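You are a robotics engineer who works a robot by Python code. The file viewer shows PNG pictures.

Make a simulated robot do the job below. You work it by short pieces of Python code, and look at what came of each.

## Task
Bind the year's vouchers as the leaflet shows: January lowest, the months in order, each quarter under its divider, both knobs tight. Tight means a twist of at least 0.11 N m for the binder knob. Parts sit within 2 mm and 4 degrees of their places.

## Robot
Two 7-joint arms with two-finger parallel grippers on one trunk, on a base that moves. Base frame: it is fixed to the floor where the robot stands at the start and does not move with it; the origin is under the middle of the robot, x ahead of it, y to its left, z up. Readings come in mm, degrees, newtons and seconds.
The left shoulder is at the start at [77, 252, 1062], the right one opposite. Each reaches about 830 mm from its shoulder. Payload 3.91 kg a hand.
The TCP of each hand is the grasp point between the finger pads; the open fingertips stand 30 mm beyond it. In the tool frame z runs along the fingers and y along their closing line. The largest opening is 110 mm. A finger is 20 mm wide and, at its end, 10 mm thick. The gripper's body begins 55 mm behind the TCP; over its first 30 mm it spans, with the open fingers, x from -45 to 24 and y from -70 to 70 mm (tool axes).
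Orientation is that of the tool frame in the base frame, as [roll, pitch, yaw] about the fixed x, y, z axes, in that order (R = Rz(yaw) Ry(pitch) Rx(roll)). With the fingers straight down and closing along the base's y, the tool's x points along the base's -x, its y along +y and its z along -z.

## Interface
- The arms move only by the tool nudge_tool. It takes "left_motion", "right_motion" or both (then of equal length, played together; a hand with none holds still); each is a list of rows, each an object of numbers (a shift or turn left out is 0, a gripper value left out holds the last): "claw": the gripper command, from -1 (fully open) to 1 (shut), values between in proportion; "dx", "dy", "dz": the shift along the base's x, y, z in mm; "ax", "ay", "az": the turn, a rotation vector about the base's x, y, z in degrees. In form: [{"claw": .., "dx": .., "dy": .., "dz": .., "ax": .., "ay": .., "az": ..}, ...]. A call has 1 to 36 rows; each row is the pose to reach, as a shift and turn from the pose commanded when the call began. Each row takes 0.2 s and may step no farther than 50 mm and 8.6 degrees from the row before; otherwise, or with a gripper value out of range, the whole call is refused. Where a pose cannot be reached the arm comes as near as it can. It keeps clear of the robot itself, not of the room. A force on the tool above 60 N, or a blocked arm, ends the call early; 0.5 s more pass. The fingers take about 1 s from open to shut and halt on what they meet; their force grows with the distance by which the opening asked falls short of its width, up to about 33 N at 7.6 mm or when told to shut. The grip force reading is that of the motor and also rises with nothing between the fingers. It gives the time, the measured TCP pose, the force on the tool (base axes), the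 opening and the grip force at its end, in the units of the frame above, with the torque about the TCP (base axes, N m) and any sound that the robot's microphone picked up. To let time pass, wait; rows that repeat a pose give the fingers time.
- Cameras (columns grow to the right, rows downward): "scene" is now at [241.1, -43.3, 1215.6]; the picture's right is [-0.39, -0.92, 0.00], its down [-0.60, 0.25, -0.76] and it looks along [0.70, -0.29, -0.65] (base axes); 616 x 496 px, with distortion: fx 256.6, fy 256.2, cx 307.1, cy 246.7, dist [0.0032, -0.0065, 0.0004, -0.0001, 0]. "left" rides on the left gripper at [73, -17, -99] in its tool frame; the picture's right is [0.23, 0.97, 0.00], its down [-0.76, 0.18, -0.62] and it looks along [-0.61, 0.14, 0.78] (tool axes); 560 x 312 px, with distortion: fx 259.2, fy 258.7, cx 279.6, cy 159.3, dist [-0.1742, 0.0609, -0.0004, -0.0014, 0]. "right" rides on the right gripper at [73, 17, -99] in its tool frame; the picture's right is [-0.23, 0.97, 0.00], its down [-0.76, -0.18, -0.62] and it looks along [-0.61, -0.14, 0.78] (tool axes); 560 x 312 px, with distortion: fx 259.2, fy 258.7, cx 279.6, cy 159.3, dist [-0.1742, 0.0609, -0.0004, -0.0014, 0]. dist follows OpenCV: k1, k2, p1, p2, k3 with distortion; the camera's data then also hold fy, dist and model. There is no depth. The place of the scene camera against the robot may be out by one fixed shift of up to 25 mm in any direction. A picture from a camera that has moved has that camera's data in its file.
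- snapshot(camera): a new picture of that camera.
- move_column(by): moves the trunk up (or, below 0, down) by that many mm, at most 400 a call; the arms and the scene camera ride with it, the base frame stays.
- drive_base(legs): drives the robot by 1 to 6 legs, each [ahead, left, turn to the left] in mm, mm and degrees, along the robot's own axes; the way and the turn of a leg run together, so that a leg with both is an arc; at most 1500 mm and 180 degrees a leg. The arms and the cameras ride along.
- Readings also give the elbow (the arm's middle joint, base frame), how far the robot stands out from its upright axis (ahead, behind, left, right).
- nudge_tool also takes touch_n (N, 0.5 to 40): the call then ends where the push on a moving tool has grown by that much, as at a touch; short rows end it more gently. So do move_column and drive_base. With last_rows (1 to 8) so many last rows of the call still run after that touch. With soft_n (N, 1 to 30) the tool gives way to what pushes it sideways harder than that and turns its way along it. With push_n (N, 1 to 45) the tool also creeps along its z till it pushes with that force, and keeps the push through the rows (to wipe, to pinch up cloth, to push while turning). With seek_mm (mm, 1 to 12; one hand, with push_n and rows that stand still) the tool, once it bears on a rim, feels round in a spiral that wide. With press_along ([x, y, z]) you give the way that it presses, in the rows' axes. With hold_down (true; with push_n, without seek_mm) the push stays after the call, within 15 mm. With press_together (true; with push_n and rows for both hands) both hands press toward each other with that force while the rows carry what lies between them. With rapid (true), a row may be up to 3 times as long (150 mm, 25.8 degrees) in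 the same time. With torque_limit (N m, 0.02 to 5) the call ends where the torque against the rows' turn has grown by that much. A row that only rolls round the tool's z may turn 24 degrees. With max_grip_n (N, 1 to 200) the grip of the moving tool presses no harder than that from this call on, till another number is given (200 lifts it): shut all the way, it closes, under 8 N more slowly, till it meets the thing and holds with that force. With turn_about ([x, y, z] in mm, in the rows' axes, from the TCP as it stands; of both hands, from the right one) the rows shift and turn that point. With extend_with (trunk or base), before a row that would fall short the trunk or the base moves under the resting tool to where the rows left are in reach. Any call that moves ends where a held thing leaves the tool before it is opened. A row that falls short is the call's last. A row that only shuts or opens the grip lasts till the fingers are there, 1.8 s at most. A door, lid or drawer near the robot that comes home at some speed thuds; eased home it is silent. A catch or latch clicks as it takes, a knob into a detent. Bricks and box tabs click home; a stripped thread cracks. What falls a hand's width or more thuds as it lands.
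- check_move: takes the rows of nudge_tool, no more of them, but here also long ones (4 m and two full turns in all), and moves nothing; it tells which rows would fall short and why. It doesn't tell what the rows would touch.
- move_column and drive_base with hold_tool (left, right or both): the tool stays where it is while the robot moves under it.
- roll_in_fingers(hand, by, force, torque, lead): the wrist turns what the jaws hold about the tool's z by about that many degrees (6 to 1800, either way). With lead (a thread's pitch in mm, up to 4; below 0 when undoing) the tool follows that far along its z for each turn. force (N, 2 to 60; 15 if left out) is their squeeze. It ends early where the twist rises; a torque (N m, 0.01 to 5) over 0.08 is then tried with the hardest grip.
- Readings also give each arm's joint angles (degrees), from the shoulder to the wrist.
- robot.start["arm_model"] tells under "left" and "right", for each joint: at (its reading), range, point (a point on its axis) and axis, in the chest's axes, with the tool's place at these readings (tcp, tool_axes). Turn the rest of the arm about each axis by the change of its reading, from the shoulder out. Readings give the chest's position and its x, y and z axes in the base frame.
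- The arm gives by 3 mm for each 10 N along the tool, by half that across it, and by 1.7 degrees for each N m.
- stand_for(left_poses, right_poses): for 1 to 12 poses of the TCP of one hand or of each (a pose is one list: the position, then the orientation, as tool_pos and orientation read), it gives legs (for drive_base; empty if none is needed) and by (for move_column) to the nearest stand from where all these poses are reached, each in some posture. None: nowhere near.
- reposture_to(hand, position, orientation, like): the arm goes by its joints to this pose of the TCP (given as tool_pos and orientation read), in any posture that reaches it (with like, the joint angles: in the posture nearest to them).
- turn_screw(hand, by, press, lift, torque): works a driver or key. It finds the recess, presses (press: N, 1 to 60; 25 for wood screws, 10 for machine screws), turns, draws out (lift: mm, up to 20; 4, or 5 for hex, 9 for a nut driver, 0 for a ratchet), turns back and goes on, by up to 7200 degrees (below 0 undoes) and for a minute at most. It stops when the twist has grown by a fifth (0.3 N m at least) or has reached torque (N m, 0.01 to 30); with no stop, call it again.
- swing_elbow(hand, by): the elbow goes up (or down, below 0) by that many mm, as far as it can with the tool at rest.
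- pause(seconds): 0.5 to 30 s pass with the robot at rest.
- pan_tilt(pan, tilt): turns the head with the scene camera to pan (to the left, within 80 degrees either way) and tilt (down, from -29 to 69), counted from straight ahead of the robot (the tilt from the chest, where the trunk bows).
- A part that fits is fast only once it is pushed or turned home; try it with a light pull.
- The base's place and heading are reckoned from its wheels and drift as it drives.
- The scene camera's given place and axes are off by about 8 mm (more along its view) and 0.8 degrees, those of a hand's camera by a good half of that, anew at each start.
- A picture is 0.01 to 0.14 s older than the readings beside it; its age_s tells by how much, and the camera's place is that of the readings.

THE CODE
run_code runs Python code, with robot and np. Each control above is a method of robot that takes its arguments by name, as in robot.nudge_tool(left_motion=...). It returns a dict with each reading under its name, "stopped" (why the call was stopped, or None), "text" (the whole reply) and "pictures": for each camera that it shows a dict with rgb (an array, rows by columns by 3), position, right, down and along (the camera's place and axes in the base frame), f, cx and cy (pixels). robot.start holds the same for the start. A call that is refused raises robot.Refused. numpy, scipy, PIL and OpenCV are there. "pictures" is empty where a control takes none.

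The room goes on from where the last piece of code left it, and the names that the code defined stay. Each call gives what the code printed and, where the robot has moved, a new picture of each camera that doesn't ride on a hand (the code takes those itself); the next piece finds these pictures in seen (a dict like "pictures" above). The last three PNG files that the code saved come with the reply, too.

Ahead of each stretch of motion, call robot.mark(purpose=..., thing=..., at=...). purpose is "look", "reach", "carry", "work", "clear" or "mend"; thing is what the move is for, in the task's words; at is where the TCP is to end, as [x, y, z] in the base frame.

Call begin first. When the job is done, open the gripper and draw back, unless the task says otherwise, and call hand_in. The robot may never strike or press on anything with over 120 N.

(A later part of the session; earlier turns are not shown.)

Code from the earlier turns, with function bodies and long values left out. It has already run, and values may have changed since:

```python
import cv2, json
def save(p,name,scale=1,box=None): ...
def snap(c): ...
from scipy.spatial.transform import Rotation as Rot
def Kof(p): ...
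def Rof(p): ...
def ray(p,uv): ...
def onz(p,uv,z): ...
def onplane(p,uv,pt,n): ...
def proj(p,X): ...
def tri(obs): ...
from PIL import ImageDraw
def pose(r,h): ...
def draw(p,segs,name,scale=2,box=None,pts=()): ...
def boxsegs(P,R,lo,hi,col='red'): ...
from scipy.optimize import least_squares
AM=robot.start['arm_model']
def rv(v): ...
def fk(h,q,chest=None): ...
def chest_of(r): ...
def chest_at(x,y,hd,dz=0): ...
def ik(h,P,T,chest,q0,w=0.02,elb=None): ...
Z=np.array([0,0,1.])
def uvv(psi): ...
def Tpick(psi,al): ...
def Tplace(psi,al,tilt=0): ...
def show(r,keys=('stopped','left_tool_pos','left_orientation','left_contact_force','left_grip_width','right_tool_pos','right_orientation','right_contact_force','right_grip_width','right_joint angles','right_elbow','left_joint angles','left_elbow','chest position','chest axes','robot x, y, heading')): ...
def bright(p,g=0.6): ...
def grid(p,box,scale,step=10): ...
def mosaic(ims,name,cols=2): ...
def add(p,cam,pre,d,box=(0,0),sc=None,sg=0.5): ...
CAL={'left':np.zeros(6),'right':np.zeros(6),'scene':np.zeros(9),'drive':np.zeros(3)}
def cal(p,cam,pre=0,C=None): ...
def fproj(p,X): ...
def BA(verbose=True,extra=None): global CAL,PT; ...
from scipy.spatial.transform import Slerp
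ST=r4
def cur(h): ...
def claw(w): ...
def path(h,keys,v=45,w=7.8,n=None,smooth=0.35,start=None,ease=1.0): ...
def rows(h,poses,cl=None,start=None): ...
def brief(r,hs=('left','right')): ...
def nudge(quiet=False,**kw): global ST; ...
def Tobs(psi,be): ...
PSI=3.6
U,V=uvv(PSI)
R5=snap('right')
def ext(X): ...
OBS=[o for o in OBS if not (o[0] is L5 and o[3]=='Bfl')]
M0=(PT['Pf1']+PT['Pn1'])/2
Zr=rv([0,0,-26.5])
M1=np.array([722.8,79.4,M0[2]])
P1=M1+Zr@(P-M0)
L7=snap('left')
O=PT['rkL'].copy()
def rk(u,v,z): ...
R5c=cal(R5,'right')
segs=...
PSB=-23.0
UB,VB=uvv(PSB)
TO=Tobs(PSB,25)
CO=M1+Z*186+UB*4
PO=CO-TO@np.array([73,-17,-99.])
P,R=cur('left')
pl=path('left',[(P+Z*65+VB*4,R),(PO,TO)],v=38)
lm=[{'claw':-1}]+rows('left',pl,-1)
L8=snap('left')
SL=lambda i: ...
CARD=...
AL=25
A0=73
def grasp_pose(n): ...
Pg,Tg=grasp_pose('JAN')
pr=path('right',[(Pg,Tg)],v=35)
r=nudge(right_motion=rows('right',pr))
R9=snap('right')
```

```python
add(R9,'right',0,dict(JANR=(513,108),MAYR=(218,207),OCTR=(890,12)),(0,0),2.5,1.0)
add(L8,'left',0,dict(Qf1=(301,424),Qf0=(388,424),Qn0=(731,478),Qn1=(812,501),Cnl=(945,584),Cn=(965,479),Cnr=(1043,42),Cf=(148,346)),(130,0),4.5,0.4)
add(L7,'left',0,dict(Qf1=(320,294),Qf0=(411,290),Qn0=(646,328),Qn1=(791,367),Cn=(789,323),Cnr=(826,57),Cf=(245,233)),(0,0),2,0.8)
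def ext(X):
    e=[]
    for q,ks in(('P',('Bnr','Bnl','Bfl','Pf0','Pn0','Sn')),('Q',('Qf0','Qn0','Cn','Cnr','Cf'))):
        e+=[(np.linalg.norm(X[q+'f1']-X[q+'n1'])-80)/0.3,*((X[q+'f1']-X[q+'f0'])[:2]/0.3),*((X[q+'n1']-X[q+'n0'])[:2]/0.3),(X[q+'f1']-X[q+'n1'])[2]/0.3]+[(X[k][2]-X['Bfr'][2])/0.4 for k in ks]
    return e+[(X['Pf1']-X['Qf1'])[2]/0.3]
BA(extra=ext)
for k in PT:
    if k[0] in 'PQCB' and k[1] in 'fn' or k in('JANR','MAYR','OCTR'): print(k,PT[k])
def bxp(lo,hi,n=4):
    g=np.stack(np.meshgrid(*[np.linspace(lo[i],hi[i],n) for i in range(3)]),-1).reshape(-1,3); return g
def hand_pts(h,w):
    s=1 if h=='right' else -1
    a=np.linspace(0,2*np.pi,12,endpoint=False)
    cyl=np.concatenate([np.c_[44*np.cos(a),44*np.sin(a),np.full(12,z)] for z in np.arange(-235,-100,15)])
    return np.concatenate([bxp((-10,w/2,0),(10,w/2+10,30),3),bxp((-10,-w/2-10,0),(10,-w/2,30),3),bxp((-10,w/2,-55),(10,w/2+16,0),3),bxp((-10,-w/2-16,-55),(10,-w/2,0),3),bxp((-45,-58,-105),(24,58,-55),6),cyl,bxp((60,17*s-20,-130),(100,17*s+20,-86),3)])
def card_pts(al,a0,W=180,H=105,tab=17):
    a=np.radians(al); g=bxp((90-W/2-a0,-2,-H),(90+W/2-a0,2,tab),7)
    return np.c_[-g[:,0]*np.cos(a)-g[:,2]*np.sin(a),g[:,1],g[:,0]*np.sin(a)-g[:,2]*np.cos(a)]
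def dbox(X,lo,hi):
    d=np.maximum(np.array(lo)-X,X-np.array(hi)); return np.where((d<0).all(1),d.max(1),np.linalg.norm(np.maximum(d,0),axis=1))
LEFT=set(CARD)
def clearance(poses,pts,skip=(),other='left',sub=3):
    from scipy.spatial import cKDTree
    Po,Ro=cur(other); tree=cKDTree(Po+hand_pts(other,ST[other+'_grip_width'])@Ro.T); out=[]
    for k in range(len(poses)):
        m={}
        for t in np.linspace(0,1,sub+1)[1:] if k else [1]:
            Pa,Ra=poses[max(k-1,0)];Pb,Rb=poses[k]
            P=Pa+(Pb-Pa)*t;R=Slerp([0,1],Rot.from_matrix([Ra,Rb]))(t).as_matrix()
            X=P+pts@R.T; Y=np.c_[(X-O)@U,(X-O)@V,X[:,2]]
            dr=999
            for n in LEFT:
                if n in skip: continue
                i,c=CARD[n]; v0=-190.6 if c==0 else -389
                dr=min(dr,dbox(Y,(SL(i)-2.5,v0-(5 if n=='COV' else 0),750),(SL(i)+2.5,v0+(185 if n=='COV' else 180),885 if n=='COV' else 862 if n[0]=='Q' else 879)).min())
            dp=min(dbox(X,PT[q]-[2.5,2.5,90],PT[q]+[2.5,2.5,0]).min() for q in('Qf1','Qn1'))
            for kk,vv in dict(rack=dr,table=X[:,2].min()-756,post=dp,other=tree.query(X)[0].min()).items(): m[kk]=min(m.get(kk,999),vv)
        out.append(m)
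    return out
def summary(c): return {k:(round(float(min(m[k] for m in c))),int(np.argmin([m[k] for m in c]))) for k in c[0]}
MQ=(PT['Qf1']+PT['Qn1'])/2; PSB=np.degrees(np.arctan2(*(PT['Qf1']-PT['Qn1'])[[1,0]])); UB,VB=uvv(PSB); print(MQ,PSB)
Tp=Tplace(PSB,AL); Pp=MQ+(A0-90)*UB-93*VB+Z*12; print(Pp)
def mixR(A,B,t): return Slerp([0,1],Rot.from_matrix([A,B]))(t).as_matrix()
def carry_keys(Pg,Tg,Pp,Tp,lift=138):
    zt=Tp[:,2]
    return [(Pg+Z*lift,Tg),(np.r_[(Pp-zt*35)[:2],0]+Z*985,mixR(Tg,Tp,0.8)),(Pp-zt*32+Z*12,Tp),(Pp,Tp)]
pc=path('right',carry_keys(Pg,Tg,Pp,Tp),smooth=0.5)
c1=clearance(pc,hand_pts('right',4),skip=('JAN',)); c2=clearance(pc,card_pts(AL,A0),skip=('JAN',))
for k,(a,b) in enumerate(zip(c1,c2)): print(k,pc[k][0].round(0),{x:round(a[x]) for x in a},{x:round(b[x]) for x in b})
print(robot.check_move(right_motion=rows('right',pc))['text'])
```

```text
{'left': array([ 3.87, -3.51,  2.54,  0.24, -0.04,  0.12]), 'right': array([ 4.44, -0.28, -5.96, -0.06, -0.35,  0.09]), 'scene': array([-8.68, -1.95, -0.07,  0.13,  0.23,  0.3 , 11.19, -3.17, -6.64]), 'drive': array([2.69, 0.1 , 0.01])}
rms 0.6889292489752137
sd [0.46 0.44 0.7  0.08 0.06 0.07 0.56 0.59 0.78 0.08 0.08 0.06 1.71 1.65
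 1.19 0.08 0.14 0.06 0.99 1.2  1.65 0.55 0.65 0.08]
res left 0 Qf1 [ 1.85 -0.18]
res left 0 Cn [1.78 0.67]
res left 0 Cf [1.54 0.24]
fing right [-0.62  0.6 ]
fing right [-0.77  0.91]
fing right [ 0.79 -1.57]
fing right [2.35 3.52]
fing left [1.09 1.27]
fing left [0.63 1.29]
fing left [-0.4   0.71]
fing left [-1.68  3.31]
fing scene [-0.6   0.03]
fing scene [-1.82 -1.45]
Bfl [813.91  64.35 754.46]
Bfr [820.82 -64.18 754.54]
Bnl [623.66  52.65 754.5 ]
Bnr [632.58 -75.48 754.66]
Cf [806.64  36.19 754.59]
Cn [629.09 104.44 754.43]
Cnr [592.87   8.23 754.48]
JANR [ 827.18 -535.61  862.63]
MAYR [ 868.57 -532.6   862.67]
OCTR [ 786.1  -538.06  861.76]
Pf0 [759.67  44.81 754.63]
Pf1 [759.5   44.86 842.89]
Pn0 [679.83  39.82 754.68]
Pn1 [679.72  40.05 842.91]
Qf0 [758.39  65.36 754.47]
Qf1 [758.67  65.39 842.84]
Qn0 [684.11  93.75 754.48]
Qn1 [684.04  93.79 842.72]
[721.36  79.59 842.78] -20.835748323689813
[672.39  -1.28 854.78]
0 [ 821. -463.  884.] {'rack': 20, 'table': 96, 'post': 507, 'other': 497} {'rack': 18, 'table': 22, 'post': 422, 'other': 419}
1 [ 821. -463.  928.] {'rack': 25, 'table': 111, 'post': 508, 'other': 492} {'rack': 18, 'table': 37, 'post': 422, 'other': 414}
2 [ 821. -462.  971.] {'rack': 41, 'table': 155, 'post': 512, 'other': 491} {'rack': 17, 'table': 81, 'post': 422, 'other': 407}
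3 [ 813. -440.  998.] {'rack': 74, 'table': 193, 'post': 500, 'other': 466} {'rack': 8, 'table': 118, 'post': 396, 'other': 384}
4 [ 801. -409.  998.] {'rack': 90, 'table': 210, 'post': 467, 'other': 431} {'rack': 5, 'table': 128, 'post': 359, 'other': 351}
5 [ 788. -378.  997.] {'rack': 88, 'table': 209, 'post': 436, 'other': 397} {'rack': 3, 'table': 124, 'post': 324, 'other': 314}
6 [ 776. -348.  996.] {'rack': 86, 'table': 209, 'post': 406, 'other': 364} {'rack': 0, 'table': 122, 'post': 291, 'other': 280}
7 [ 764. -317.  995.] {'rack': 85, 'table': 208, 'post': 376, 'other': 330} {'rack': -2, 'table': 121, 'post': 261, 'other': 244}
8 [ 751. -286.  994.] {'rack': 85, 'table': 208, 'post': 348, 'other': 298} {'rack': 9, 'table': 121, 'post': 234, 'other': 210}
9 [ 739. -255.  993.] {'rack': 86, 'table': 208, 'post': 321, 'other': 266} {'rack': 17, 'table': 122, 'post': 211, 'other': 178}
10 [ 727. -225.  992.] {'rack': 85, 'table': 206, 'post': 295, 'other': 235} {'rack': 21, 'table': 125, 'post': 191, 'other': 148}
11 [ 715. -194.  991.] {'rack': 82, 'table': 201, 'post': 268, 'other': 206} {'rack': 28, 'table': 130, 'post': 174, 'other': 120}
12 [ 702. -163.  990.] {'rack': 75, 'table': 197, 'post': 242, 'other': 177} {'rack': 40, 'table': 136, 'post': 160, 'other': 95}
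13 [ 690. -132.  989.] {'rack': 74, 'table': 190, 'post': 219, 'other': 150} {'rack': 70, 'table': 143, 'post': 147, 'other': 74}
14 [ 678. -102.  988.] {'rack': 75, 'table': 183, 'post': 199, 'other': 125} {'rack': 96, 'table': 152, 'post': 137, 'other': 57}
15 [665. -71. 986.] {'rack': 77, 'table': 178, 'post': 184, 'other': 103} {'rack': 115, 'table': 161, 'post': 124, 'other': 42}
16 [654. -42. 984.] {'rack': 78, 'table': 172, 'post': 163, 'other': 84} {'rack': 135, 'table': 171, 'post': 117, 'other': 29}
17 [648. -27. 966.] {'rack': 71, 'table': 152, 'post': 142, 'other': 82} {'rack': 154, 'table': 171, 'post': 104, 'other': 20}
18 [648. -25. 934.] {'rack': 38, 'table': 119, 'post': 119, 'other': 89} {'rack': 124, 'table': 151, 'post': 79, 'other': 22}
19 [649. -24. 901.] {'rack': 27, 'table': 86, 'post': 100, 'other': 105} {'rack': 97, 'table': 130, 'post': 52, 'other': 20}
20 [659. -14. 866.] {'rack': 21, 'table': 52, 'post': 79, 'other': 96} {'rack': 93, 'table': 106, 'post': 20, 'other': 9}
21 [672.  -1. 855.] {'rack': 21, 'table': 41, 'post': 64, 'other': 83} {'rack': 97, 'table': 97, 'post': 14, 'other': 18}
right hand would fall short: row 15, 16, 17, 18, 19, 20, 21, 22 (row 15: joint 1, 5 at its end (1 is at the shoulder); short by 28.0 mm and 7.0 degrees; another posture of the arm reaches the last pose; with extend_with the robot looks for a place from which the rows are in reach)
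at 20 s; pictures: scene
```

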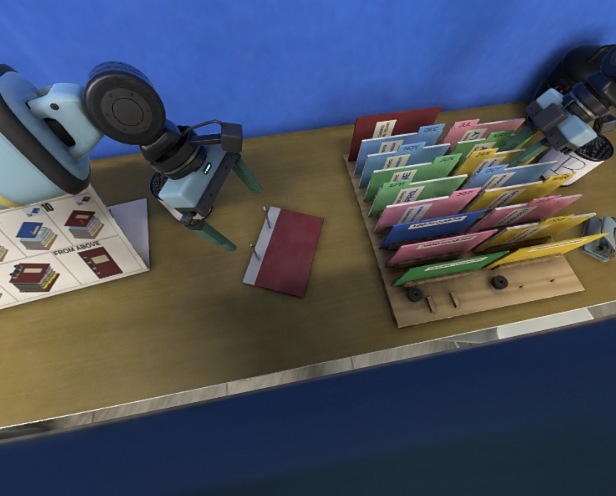

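```python
OBS=[o for o in OBS if o[0] is not L7]
BA(verbose=False,extra=lambda X:[(np.linalg.norm(X['Pf1']-X['Pn1'])-80)/0.3,*((X['Pf1']-X['Pf0'])[:2]/0.3),*((X['Pn1']-X['Pn0'])[:2]/0.3),(X['Pf1']-X['Pn1'])[2]/0.3]+[(X[k][2]-X['Bfr'][2])/0.4 for k in ('Bnr','Bnl','Bfl','Pf0','Pn0','Sn')])
print(CAL,PT['Pf1'],PT['Pn1'],PT['Bfr'],PT['JANR'],PT['rkL'])
L8c=cal(L8,'left'); px=lambda X,Y:np.array([X,Y])/4.5-.5+[130,0]
ZT=PT['Pf1'][2]
for k,uv,z in[('Qf1',px(301,424),ZT),('Qn1',px(812,501),ZT),('Qf0',px(388,424),755),('Qn0',px(731,478),755)]:
    PT[k]=onz(L8c,uv,z); print(k,PT[k])
print(np.linalg.norm(PT['Qf1']-PT['Qn1']))
MQ=(PT['Qf1']+PT['Qn1'])/2; PSB=np.degrees(np.arctan2(*(PT['Qf1']-PT['Qn1'])[[1,0]])); UB,VB=uvv(PSB); print(MQ,PSB)
ch=chest_of(ST)
def selfmotion(h,P,T,ch,seeds):
    out=[]
    for q0 in seeds:
        q,e,ea,pts=ik(h,P,T,ch,np.array(q0,float),w=0.005)
        if e<0.5 and ea<0.2: out.append((q,pts[3]))
    return out
rng=np.random.default_rng(0); lo,hi=np.array(AM['right']['range']).T
seeds=lo+(hi-lo)*rng.random((40,7))
for nm,(P,T) in [('pick',(Pg,Tg)),('k9',pc[9]),('k13',pc[13]),('k16',pc[16]),('place',pc[21])]:
    s=selfmotion('right',P,T,ch,seeds); s.sort(key=lambda x:x[1][2]); print(nm)
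    for q,e in s[::max(1,len(s)//9)]: print('  ',q.round(0),e.round(0))
```

```text
{'left': array([ 3.04, -3.08,  1.96,  0.23,  0.12,  0.23]), 'right': array([ 4.07, -0.37, -5.8 , -0.06, -0.28,  0.14]), 'scene': array([-7.29, -1.81, -0.09,  0.11,  0.17,  0.32, 11.51, -1.9 , -6.16]), 'drive': array([2.62, 0.03, 0.01])} [759.61  45.27 843.34] [679.81  40.53 843.33] [820.53 -63.68 755.25] [ 827.46 -535.43  862.23] [ 513.1  -166.02  755.45]
Qf1 [758.58  65.7  843.34]
Qn1 [684.11  93.82 843.34]
Qf0 [757.78  65.7  755.  ]
Qn0 [684.1   94.01 755.  ]
79.5958047805792
[721.35  79.76 843.34] -20.68938421327796
pick
   [  62.   39.    6.   64. -127.  115.   78.] [ 545. -438.  965.]
   [  63.   50.  -14.   64. -106.  104.   84.] [ 527. -479. 1000.]
   [ 95.   5.  82.  64. 122. 113.  24.] [ 669. -278. 1045.]
   [-61. 116.  58.  64. -48.  70.  76.] [ 543. -514. 1151.]
   [ 118.   10.  120.   64.  -99.  -88. -161.] [ 684. -299. 1158.]
   [-54. 119.  46.  64. -41.  67.  73.] [ 551. -508. 1168.]
   [ 132.   58. -147.   64.  -32.   64.   69.] [ 562. -499. 1185.]
   [-46. 124.  28.  64. -27.  63.  67.] [ 567. -494. 1192.]
   [-43. 128.  18.  64. -18.  61.  62.] [ 578. -481. 1206.]
   [ -42.  143.   -8.   64. -164.  -61. -137.] [ 620. -427. 1231.]
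   [ -42.  145.  -12.   64. -159.  -62. -140.] [ 627. -417. 1232.]
k9
   [ 47.  25.  18. 110. -89. 115. 166.] [ 502. -379.  889.]
   [ 43.  40.   8. 110. -79.  99. 164.] [ 475. -447.  923.]
   [ 42.  57.  -5. 110. 112. -82. -21.] [ 456. -508.  986.]
   [ 66.  77. -45. 110. -48.  61. 146.] [ 453. -552. 1098.]
   [105.  81. -89. 110. -39.  55. 138.] [ 459. -555. 1140.]
   [-35. 103.  45. 110. -28.  50. 129.] [ 468. -551. 1183.]
   [ 155.   74. -147.  110.  -22.   49.  125.] [ 472. -547. 1202.]
   [ -11.  128.    1.  110. -164.  -47.  -89.] [ 515. -492. 1302.]
   [ -11.  137.   -6.  110. -149.  -52. -101.] [ 537. -455. 1332.]
   [155.   5. 147. 110.  71.  86.  50.] [ 629. -265. 1345.]
k13
   [ 31.   5.  16. 132.  79. -98.  12.] [ 421. -272.  829.]
   [  27.   30.    3.  132.  -91.   71. -165.] [ 404. -402.  868.]
   [ 28.  50.  -8. 132.  97. -50.  13.] [ 412. -487.  939.]
   [  34.   63.  -21.  132.  -74.   35. -171.] [ 427. -526. 1001.]
   [ 65.  76. -59. 132. -53.  19. 172.] [ 454. -550. 1085.]
   [ 96.  78. -93. 132. -32.  14. 153.] [ 468. -551. 1120.]
   [ 133.   74. -135.  132. -164.  -13.  -72.] [ 489. -544. 1170.]
   [ 136.   73. -138.  132.   21.   13.  103.] [ 491. -542. 1175.]
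   [ 144.   70. -147.  132.   37.   15.   88.] [ 500. -537. 1194.]
   [144. -21. 147. 132. 107. 113.  58.] [ 639. -116. 1283.]
   [ 144.  -21.  147.  132.  -73. -112. -122.] [ 639. -116. 1283.]
k16
   [ 14.   1.  -4. 143.  60. -70.  27.] [ 322. -241.  822.]
   [ 15.   7.  -7. 143.  60. -64.  31.] [ 328. -278.  824.]
   [ 18.  22. -14. 143.  58. -51.  41.] [ 351. -354.  841.]
   [  23.   35.  -23.  143. -127.   38. -127.] [ 383. -420.  876.]
   [ 40.  54. -46. 143.  26. -22.  90.] [ 448. -489.  955.]
   [  46.   57.  -52.  143. -164.   20.  -78.] [ 462. -497.  973.]
   [ 87.  63. -98. 143. -35. -25. 163.] [ 530. -509. 1068.]
   [ 118.   55. -132.  143.  -53.  -38. -172.] [ 580. -485. 1145.]
   [ -49.  134.   33.  143.  -58.  -49. -161.] [ 611. -449. 1195.]
place
   [   5.   11.  -26.  122. -124.   16. -144.] [ 273. -294.  836.]
   [  6.  12. -27. 122.  53. -14.  40.] [ 278. -301.  836.]
   [ 10.  19. -33. 122.  24.  -9.  74.] [ 303. -336.  839.]
   [  11.   20.  -34.  122. -164.    8.  -98.] [ 308. -341.  840.]
   [ 16.  26. -40. 122. 149.   9. -47.] [ 335. -368.  847.]
   [  -2.  -14.   -9.  122. -113.   41. -172.] [ 229. -161.  855.]
   [ -2. -15.  -8. 122.  67. -42.   7.] [ 228. -156.  857.]
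   [ 27.  35. -55. 122. -62. -20. 172.] [ 392. -406.  868.]
   [ 31.  37. -59. 122. 116.  24.  -3.] [ 409. -414.  876.]
   [  46.   42.  -77.  122.  -67.  -36. -172.] [ 469. -430.  906.]
   [ 57.  43. -90. 122. 113.  45.  13.] [ 509. -432.  930.]
   [  64.   42.  -98.  122.  -67.  -50. -164.] [ 533. -429.  945.]
   [  82.   38. -119.  122.  117.   63.   24.] [ 592. -406.  989.]
at 20 s; pictures: none, as the robot has not moved
```

```python
O=PT['rkL'].copy();O[2]=0
Tp=Tplace(PSB,AL); Pp=MQ+(A0-90)*UB-93*VB+Z*12; zt=Tp[:,2]
import itertools
res=[]
for x2,y2,z2,f2,z3,f3 in [(x2,y2,1015,f2,z3,f3) for x2,y2 in[(700,-400),(640,-420),(640,-300),(760,-250)] for f2 in (0.1,0.35,0.6) for z3,f3 in[(950,0.8),(940,0.95)]]:
    keys=[(Pg+Z*150,Tg),(np.array([x2,y2,z2]),mixR(Tg,Tp,f2)),(np.r_[(Pp-zt*40)[:2],z3],mixR(Tg,Tp,f3)),(Pp-zt*40+Z*6,Tp),(Pp,Tp)]
    pc=path('right',keys,smooth=0.5)
    t=robot.check_move(right_motion=rows('right',pc))['text']
    print(x2,y2,f2,z3,f3,len(pc),t[:170])
```

```text
700 -400 0.1 950 0.8 23 right hand would fall short: row 16, 17, 18, 19, 20, 21, 22, 23 (row 16: joint 1, 5 at its end (1 is at the shoulder); short by 32.0 mm and 8.0 degrees; another posture o
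700 -400 0.1 940 0.95 24 every row is in reach
700 -400 0.35 950 0.8 23 every row is in reach
700 -400 0.35 940 0.95 23 every row is in reach
700 -400 0.6 950 0.8 27 every row is in reach
700 -400 0.6 940 0.95 25 every row is in reach
640 -420 0.1 950 0.8 25 every row is in reach
640 -420 0.1 940 0.95 25 every row is in reach
640 -420 0.35 950 0.8 23 every row is in reach
640 -420 0.35 940 0.95 23 every row is in reach
640 -420 0.6 950 0.8 27 every row is in reach
640 -420 0.6 940 0.95 26 every row is in reach
640 -300 0.1 950 0.8 26 right hand would fall short: row 18, 19, 20, 21, 22, 23, 24, 25, 26 (row 18: joint 1, 5 at its end (1 is at the shoulder); short by 9.0 mm and 3.0 degrees; another postur
640 -300 0.1 940 0.95 26 every row is in reach
640 -300 0.35 950 0.8 22 every row is in reach
640 -300 0.35 940 0.95 23 every row is in reach
640 -300 0.6 950 0.8 25 every row is in reach
640 -300 0.6 940 0.95 23 every row is in reach
760 -250 0.1 950 0.8 25 right hand would fall short: row 17, 18, 19, 20, 21, 22, 23, 24, 25 (row 17: joint 1, 5 at its end (1 is at the shoulder); short by 7.0 mm and 3.0 degrees; another postur
760 -250 0.1 940 0.95 26 right hand would fall short: row 18, 19, 20, 21, 22, 23, 24, 25, 26 (row 18: joint 1, 5 at its end (1 is at the shoulder); short by 19.0 mm and 8.0 degrees; another postu
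760 -250 0.35 950 0.8 22 right hand would fall short: row 15, 16, 17, 18, 19, 20, 21, 22 (row 15: joint 1, 5 at its end (1 is at the shoulder); short by 32.0 mm and 8.0 degrees; another posture o
760 -250 0.35 940 0.95 23 right hand would fall short: row 15, 16, 17, 18, 19, 20, 21, 22, 23 (row 15: joint 1, 5 at its end (1 is at the shoulder); short by 21.0 mm and 7.0 degrees; another postu
760 -250 0.6 950 0.8 24 right hand would fall short: row 15, 16, 17, 18, 19, 20, 21, 22, 23, 24 (row 15: joint 1, 5 at its end (1 is at the shoulder); short by 32.0 mm and 5.0 degrees; another p
760 -250 0.6 940 0.95 23 right hand would fall short: row 15, 16, 17, 18, 19, 20, 21, 22, 23 (row 15: joint 1, 5 at its end (1 is at the shoulder); short by 24.0 mm and 6.0 degrees; another postu
at 20 s; pictures: scene
```

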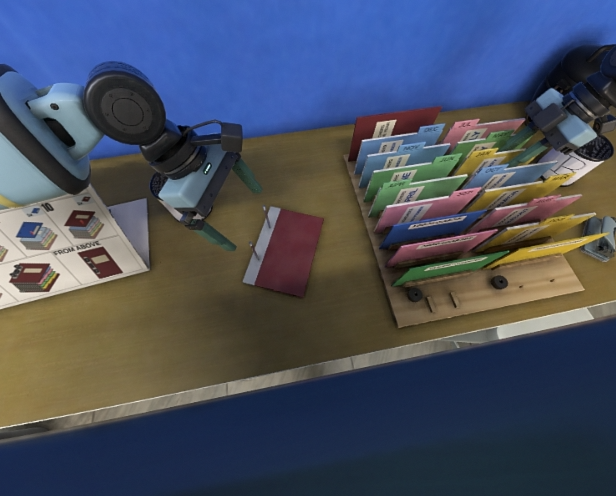

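```python
def carry_keys(Pg,Tg,Pp,Tp,lift=150,mid=(665,-350,1015),f2=0.37):
    zt=Tp[:,2]
    return [(Pg+Z*lift,Tg),(np.array(mid,float),mixR(Tg,Tp,f2)),(np.r_[(Pp-zt*42)[:2],940],mixR(Tg,Tp,0.95)),(Pp-zt*42+Z*4,Tp),(Pp,Tp)]
pc=path('right',carry_keys(Pg,Tg,Pp,Tp),smooth=0.4)
print(len(pc),summary(clearance(pc,hand_pts('right',4),skip=('JAN',))),summary(clearance(pc[4:],card_pts(AL,A0),skip=('JAN',))))
print(robot.check_move(right_motion=rows('right',pc))['text'])
P,R=cur('right'); d=U*((Pg-P)@U)
robot.mark(purpose='reach',thing='January vouchers',at=[float(x) for x in Pg])
r=nudge(right_motion=[dict(dx=d[0],dy=d[1],claw=claw(26)),dict(dx=d[0],dy=d[1],claw=1)]); r10=r
robot.mark(purpose='carry',thing='January vouchers',at=[float(x) for x in Pp])
P,R=cur('right')
r=nudge(right_motion=rows('right',path('right',[(P+Z*150,R)],v=40))); r11=r
R11=snap('right'); save(R11,'r.png',2)
S11=snap('scene'); save(S11,'s.png',5,(430,0,616,200))
```

```text
23 {'rack': (20, 0), 'table': (41, 22), 'post': (64, 22), 'other': (83, 22)} {'rack': (16, 3), 'table': (97, 18), 'post': (12, 18), 'other': (18, 17)}
every row is in reach
t 20.6 stopped None {}
right [823.8, -463.6, 862.2] [-179.9, 24.7, -86.3] F [0.5, -0.7, 0.2] M [0.01, -0.07, 0.02] w 4.4 gf 33.1 
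  q [-50.9, 119.7, 40.1, 64.3, 142.5, -65.6, -108.5] elb [556.0, -505.9, 1176.8]
NOTE ["right joints allow a turn about the tool's z of: [290.0, -70.0]"]
t 22.6 stopped None {}
right [822.3, -461.5, 1012.5] [179.9, 24.7, -86.4] F [1.4, -0.1, -0.4] M [0.02, 0.01, 0.02] w 4.4 gf 33.2 
  q [-29.4, 116.6, 39.6, 69.2, 135.7, -81.6, -97.2] elb [521.8, -516.2, 1233.0]
NOTE ["right joints allow a turn about the tool's z of: [280.0, -80.0]"]
at 23 s; pictures: scene, r.png, s.png
```

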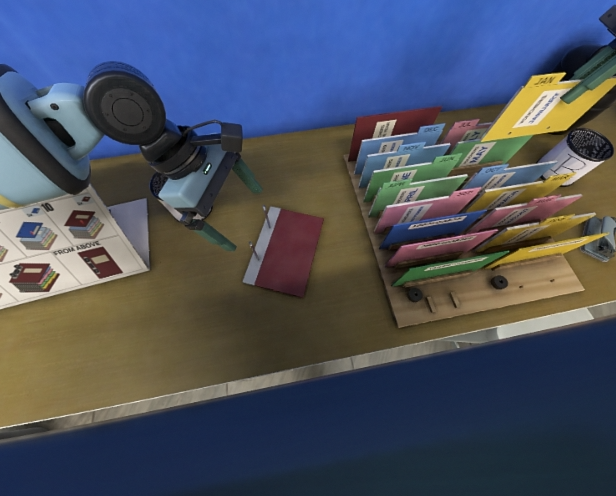

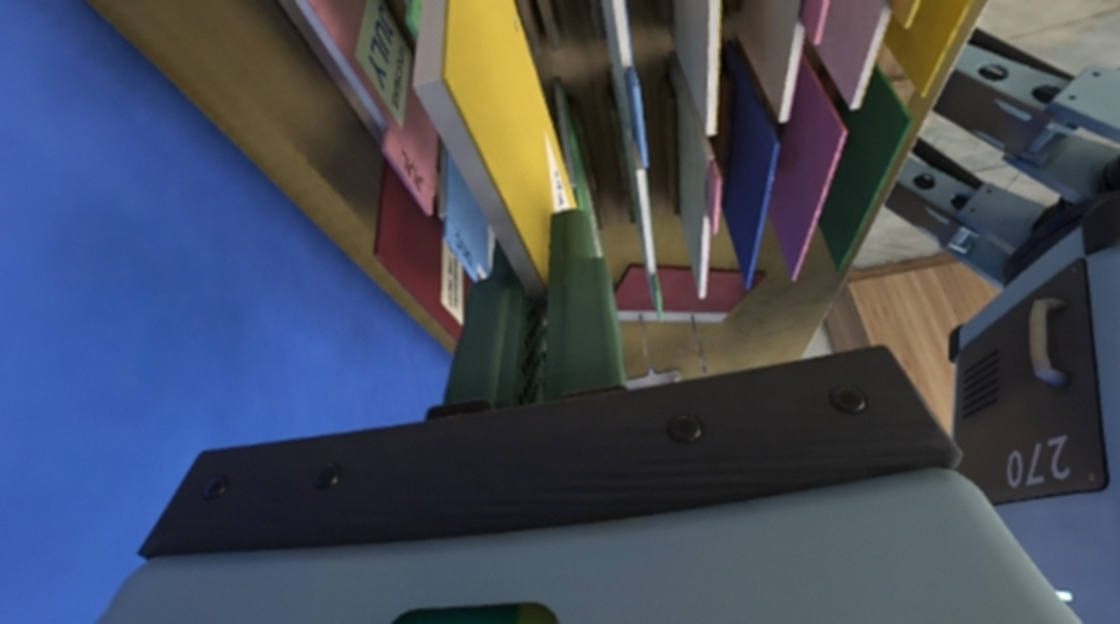

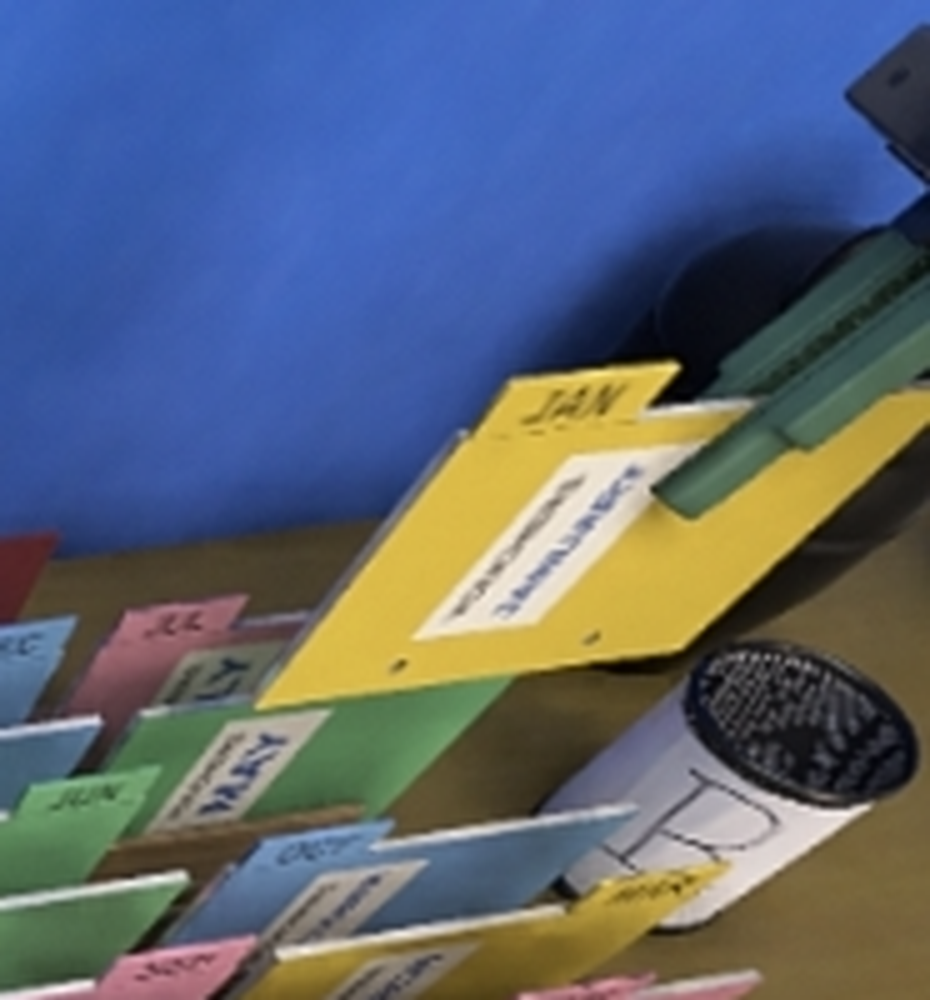

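```python
# track the commanded pose (rows count from it)
CMD={'right':(np.array([822.9,-462.5,1012.2]),Tpick(PSI,AL)),'left':cur('left')}
def go(h,poses,cl=None,quiet=False,pre=(),post=(),**kw):
    m=list(pre)+rows(h,poses,cl,start=CMD[h])
    m+=[dict(m[-1],**p) for p in post]
    r=nudge(quiet=True,**{h+'_motion':m},**kw)
    if r['stopped'] is None: CMD[h]=(np.array(poses[-1][0]),poses[-1][1])
    else: CMD[h]=cur(h)
    P,R=cur(h)
    if not quiet: print(h,'t',r['time'],'stop',r['stopped'],'P',P,'err',P-poses[-1][0],np.degrees(Rot.from_matrix(R@poses[-1][1].T).as_rotvec()),'F',r[h+'_contact_force'],'M',r[h+'_moment'],'w',r[h+'_grip_width'],'\n   q',r[h+'_joint angles'],'elb',r[h+'_elbow'])
    return r
def nudge(quiet=False,**kw):
    global ST
    r=robot.nudge_tool(**kw); ST=r
    if not quiet: brief(r,[h for h in('left','right') if h+'_motion' in kw])
    extra=[l for l in r['text'].split('\n') if not any(l.startswith(k) for k in ('time','left_','right_','trunk','robot x','stands','chest','head','left joints allow','right joints allow'))]
    if extra: print('NOTE',extra)
    return r
Pp=MQ+(A0-90)*UB-93*VB+Z*13
pc=path('right',carry_keys(Pg,Tg,Pp,Tp)[1:],smooth=0.4,start=CMD['right'])
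print(len(pc),summary(clearance(pc,hand_pts('right',4),skip=('JAN',))),summary(clearance(pc,card_pts(AL,A0),skip=('JAN',))))
t=robot.check_move(right_motion=rows('right',pc,start=CMD['right']))['text'];print(t)
if t.startswith('every'):
    r=go('right',pc); LEFT.discard('JAN'); r12=r; print(r['left_tool_pos'],r['left_orientation'],r['chest position'])
    L12=snap('left'); grid(L12,(130,0,430,200),4.5).save('l.png')
    R12=snap('right'); save(R12,'r.png',2)
```

```text
20 {'rack': (21, 19), 'table': (42, 19), 'post': (64, 19), 'other': (82, 19)} {'rack': (17, 4), 'table': (98, 19), 'post': (13, 19), 'other': (17, 18)}
every row is in reach
right t 27.2 stop None P [672.4  -0.4 855.3] err [-0.18  0.84 -1.04] [ 0.07 -0.21  0.09] F [0.1, -0.6, -1.4] M [-0.01, 0.06, -0.03] w 4.4 
   q [25.9, 34.3, -53.5, 121.7, 119.1, 19.0, -9.4] elb [391.2, -404.6, 864.8]
[720.8, 107.0, 907.4] [179.9, -24.7, -113.3] [321.4, 12.1, 1163.1]
at 27 s; pictures: scene, l.png, r.png
```

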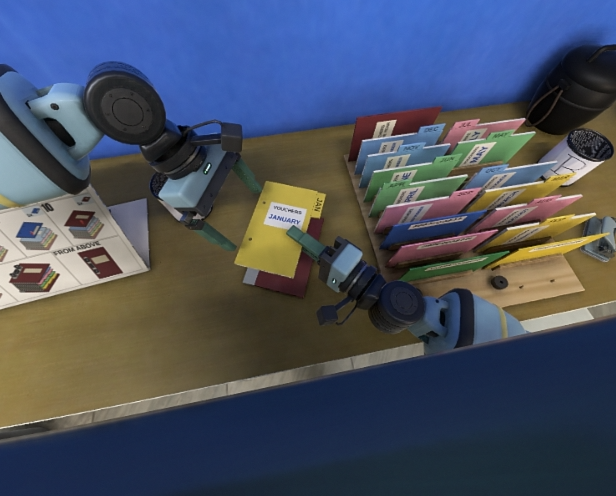

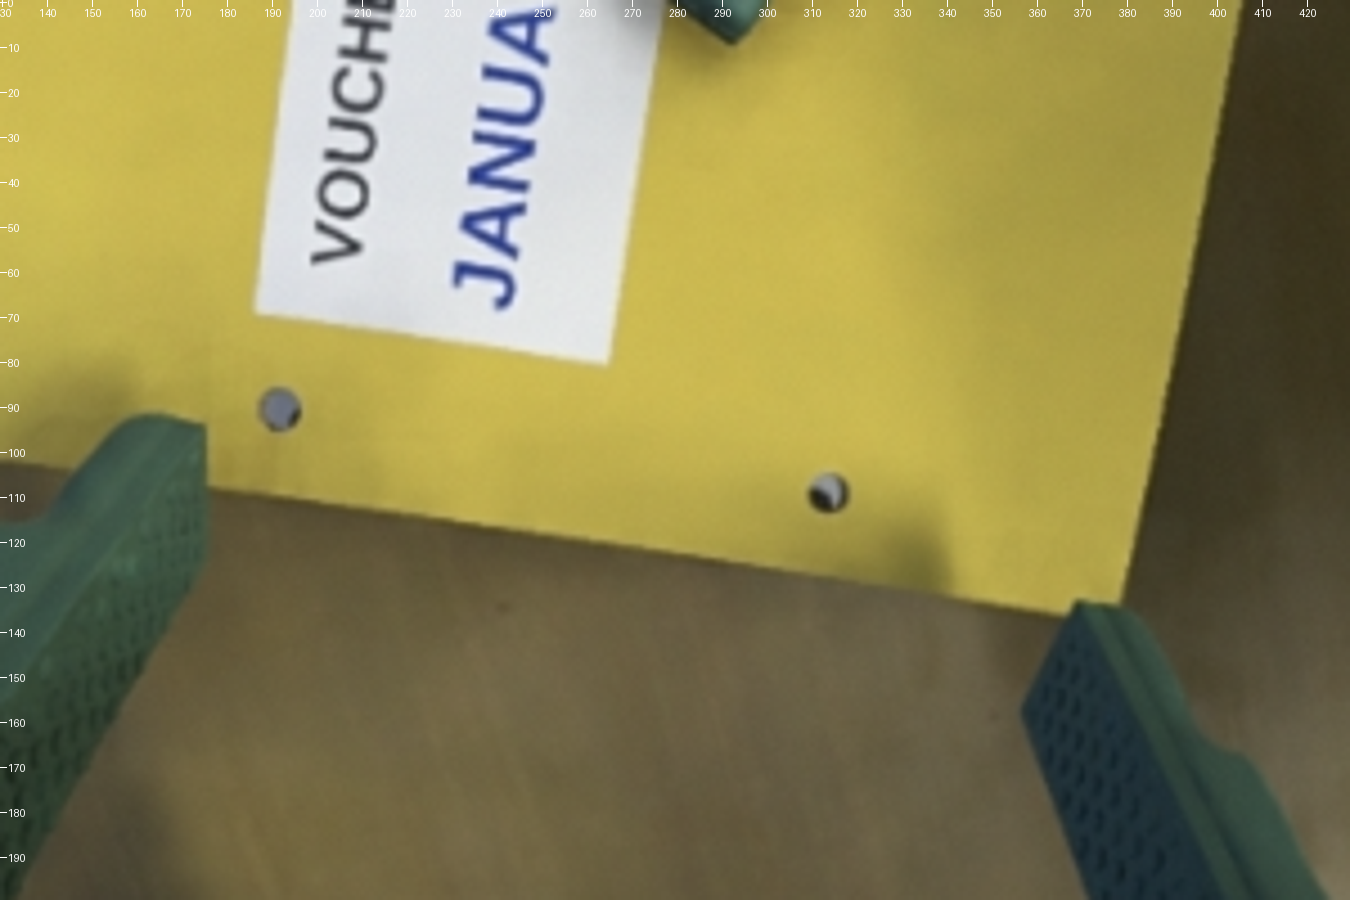

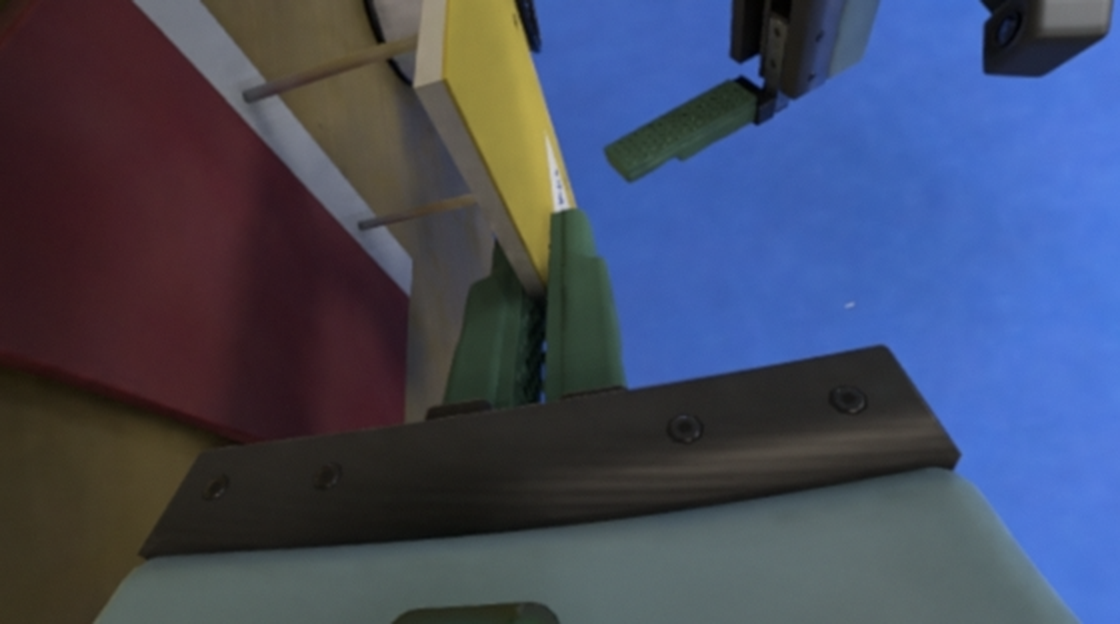

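```python
from scipy.ndimage import map_coordinates, gaussian_filter
def circ_fit(img,c0,r0=4.7,search=9):
    """centre of a round hole on an evenly coloured card"""
    I=img.astype(float); x0,y0=int(round(c0[0])),int(round(c0[1])); h=search+9
    Pch=I[y0-h:y0+h+1,x0-h:x0+h+1]
    med=np.median(Pch.reshape(-1,3),0)
    D=np.linalg.norm(Pch-med,axis=2)
    yy,xx=np.mgrid[-h:h+1,-h:h+1]
    best=None
    Dc=np.minimum(D,max(12,0.3*np.percentile(D,97)))
    for dy in range(-search,search+1):
        for dx in range(-search,search+1):
            rr=np.hypot(xx-dx,yy-dy); s=Dc[rr<r0-0.5].mean()-Dc[(rr>r0+1.2)&(rr<r0+3.5)].mean()*1.5
            if best is None or s>best[0]: best=(s,dx,dy)
    c=np.array([x0+best[1],y0+best[2]],float)
    an=np.linspace(0,2*np.pi,36,endpoint=False); rs=np.arange(r0-2.6,r0+3.6,0.1)
    for it in range(3):
        E=[]
        for a in an:
            xs=c[0]+rs*np.cos(a);ys=c[1]+rs*np.sin(a)
            pr=np.stack([map_coordinates(I[...,k],[ys,xs],order=1) for k in range(3)],1)
            out=pr[-8:].mean(0); d=np.linalg.norm(pr-out,axis=1)
            j=np.argmin(abs(rs-(r0-1.3))); lvl=d[max(j-3,0):j+3].mean()
            if lvl<10: continue
            k=np.nonzero(d>lvl/2)[0].max()
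            if k<len(rs)-9: E.append((xs[k],ys[k]))
        E=np.array(E)
        s=least_squares(lambda x:np.hypot(E[:,0]-x[0],E[:,1]-x[1])-x[2],[*c,r0],loss='soft_l1',f_scale=0.2); c=s.x[:2]
    return c,s.x[2],float(np.std(s.fun)),len(E)
LREF=L8c
def holes(Lp,zc,guess=None,search=6):
    q=dict(LREF); q['rgb']=Lp['rgb']; out=[]
    for k,t in enumerate(('Qf1','Qn1')):
        g=fproj(q,np.r_[PT[t][:2],zc] if guess is None else guess[k])[0]
        out.append(circ_fit(Lp['rgb'],g,search=search))
    Hs=[onz(q,o[0],zc) for o in out]; sp=np.linalg.norm(Hs[0]-Hs[1]); cz=q['position'][2]
    zest=cz-(cz-zc)*np.linalg.norm(PT['Qf1']-PT['Qn1'])/sp
    Hs=[onz(q,o[0],zest) for o in out]
    e=[(PT[t]-H)[:2] for t,H in zip(('Qf1','Qn1'),Hs)]
    return Hs,e,zest,out
Hs,e,zest,out=holes(L12,857.8); print(Hs,e,zest,out)
def shift(A,B,box=(200,140,330,195)):
    a=cv2.cvtColor(A['rgb'],cv2.COLOR_RGB2GRAY)[box[1]:box[3],box[0]:box[2]].astype(np.float32);b=cv2.cvtColor(B['rgb'],cv2.COLOR_RGB2GRAY)[box[1]:box[3],box[0]:box[2]].astype(np.float32)
    f=lambda x:gaussian_filter(x,1)-gaussian_filter(x,4)
    W=np.eye(2,3,dtype=np.float32); cc,W=cv2.findTransformECC(f(a),f(b),W,cv2.MOTION_TRANSLATION,(3,50,1e-5),None,1); return W[:,2],cc
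print(shift(L8,L12))
def tipview(Lp,name,zs=(),extra=()):
    q=dict(LREF); ims=[]
    for t in('Qf1','Qn1'):
        g=fproj(q,PT[t])[0]; b=(int(g[0])-18,int(g[1])-14,int(g[0])+19,int(g[1])+15); im=grid(Lp,b,12,5); d=ImageDraw.Draw(im)
        for z,rad,col in [(ZT,2.5,'red')]+[(z,3.2,'lime') for z in zs]:
            a=np.linspace(0,2*np.pi,40); X=np.c_[PT[t][0]+rad*np.cos(a),PT[t][1]+rad*np.sin(a),np.full(40,z)]
            d.line([tuple(x) for x in (fproj(q,X)+.5-b[:2])*12],fill=col)
        ims.append(im)
    if name: mosaic(ims+list(extra),name)
    return ims
mosaic(tipview(L8,None)+tipview(L12,None,(zest,)),'m.png')
```

```text
[array([758.38,  63.72, 856.08]), array([683.9 ,  91.79, 856.08])] [array([0.2 , 1.98]), array([0.21, 2.03])] 856.0797436319718 [(array([191.64,  90.56]), np.float64(4.881723836821011), 0.11667699107040397, 36), (array([313.81, 108.97]), np.float64(4.54860662355105), 0.1035235457104765, 36)]
(array([ 0.09, -0.15], dtype=float32), 0.8250919507773742)
at 27 s; pictures: m.png
```

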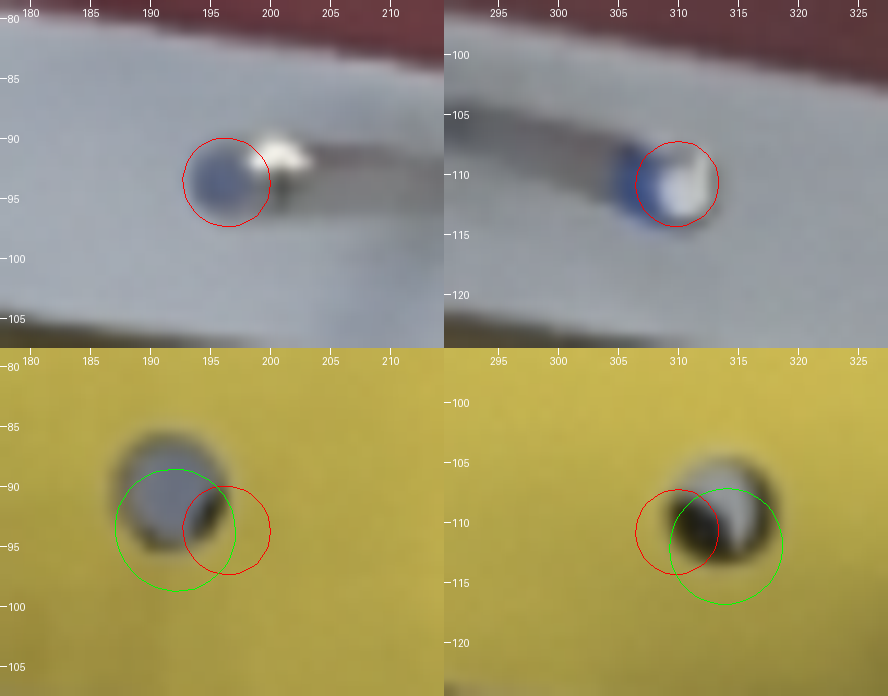

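```python
def corr(Hs,e):
    """rigid planar correction: shift of hole midpoint and yaw"""
    Hm=(Hs[0]+Hs[1])/2; d=(e[0]+e[1])/2
    a=np.degrees(np.arctan2(*(PT['Qf1']-PT['Qn1'])[[1,0]])-np.arctan2(*(Hs[0]-Hs[1])[[1,0]]))
    return Hm,np.r_[d,0],a
def corrected(Hs,e,dz=0):
    Hm,d,a=corr(Hs,e); P,R=CMD['right']; Zr=rv([0,0,a])
    return Hm+Zr@(P-Hm)+d+Z*dz,Zr@R
print(corr(Hs,e))
r=go('right',[corrected(Hs,e,-5)])
Lp=snap('left'); Hs,e,zest,out=holes(Lp,852); print(e,zest,out,shift(L8,Lp))
tipview(Lp,'m.png',(zest,))
```

```text
(array([721.14,  77.76, 856.08]), array([0.2, 2. , 0. ]), np.float64(-0.03728139962324201))
right t 27.7 stop None P [673.2   1.6 850. ] err [ 0.46  0.8  -1.34] [-0.   -0.14  0.23] F [0.1, -0.6, -1.1] M [-0.04, 0.05, -0.03] w 4.4 
   q [25.1, 33.4, -52.8, 120.6, 117.4, 17.9, -8.5] elb [383.5, -401.7, 864.2]
[array([0.02, 0.72]), array([0.08, 0.87])] 851.6635994868277 [(array([193.43,  92.61]), np.float64(4.5941170159314), 0.08591489828594549, 36), (array([312.43, 110.32]), np.float64(4.46358986810496), 0.11367532932861311, 36)] (array([-0.25,  0.08], dtype=float32), 0.8275926274098959)
at 28 s; pictures: scene, m.png
```

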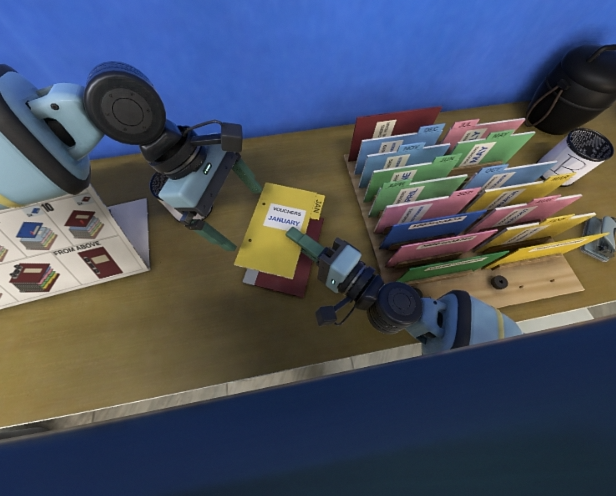

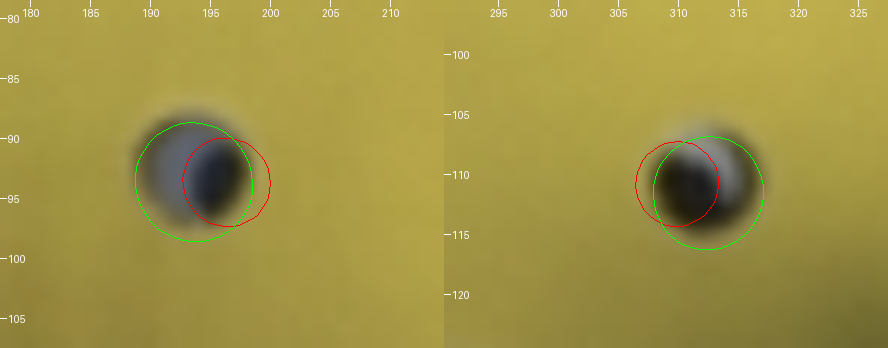

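```python
for k in range(2):
    Lp=snap('left'); Hs,e,zest,out=holes(Lp,852); print(e,zest,out,shift(L8,Lp),Lp['age_s'],Lp['position'])
P,R=corrected(Hs,e,0)
r=go('right',[(P-Z*1,R),(P-Z*4,R),(P-Z*8,R),(P-Z*12,R)],touch_n=3)
Lp=snap('left'); tipview(Lp,'m.png',(840,)); grid(Lp,(130,0,430,200),4).save('l.png')
Rp=snap('right'); save(Rp,'r.png',2)
```

```text
[array([0.01, 0.72]), array([0.07, 0.87])] 851.6569588420167 [(array([193.42,  92.61]), np.float64(4.592474354608824), 0.10252700477842347, 36), (array([312.42, 110.32]), np.float64(4.4660858441584885), 0.10862518780922553, 36)] (array([-0.2 ,  0.04], dtype=float32), 0.8217809277536462) 0.115 [ 724.9   76.3 1027.5]
[array([0.02, 0.72]), array([0.07, 0.87])] 851.6582903315913 [(array([193.43,  92.61]), np.float64(4.58618373750841), 0.09520159203542876, 36), (array([312.43, 110.32]), np.float64(4.460328708307863), 0.1053874164721484, 36)] (array([-0.26,  0.01], dtype=float32), 0.8187069113489605) 0.115 [ 724.9   76.3 1027.5]
right t 28.9 stop None P [673.4   1.2 838.1] err [ 0.78 -0.5  -1.24] [ 0.07 -0.07  0.34] F [0.4, -0.7, -0.3] M [-0.01, 0.03, 0.0] w 4.4 
   q [22.7, 31.5, -50.5, 118.4, 112.8, 15.1, -5.6] elb [372.7, -390.0, 857.4]
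at 29 s; pictures: scene, m.png, l.png, r.png
```

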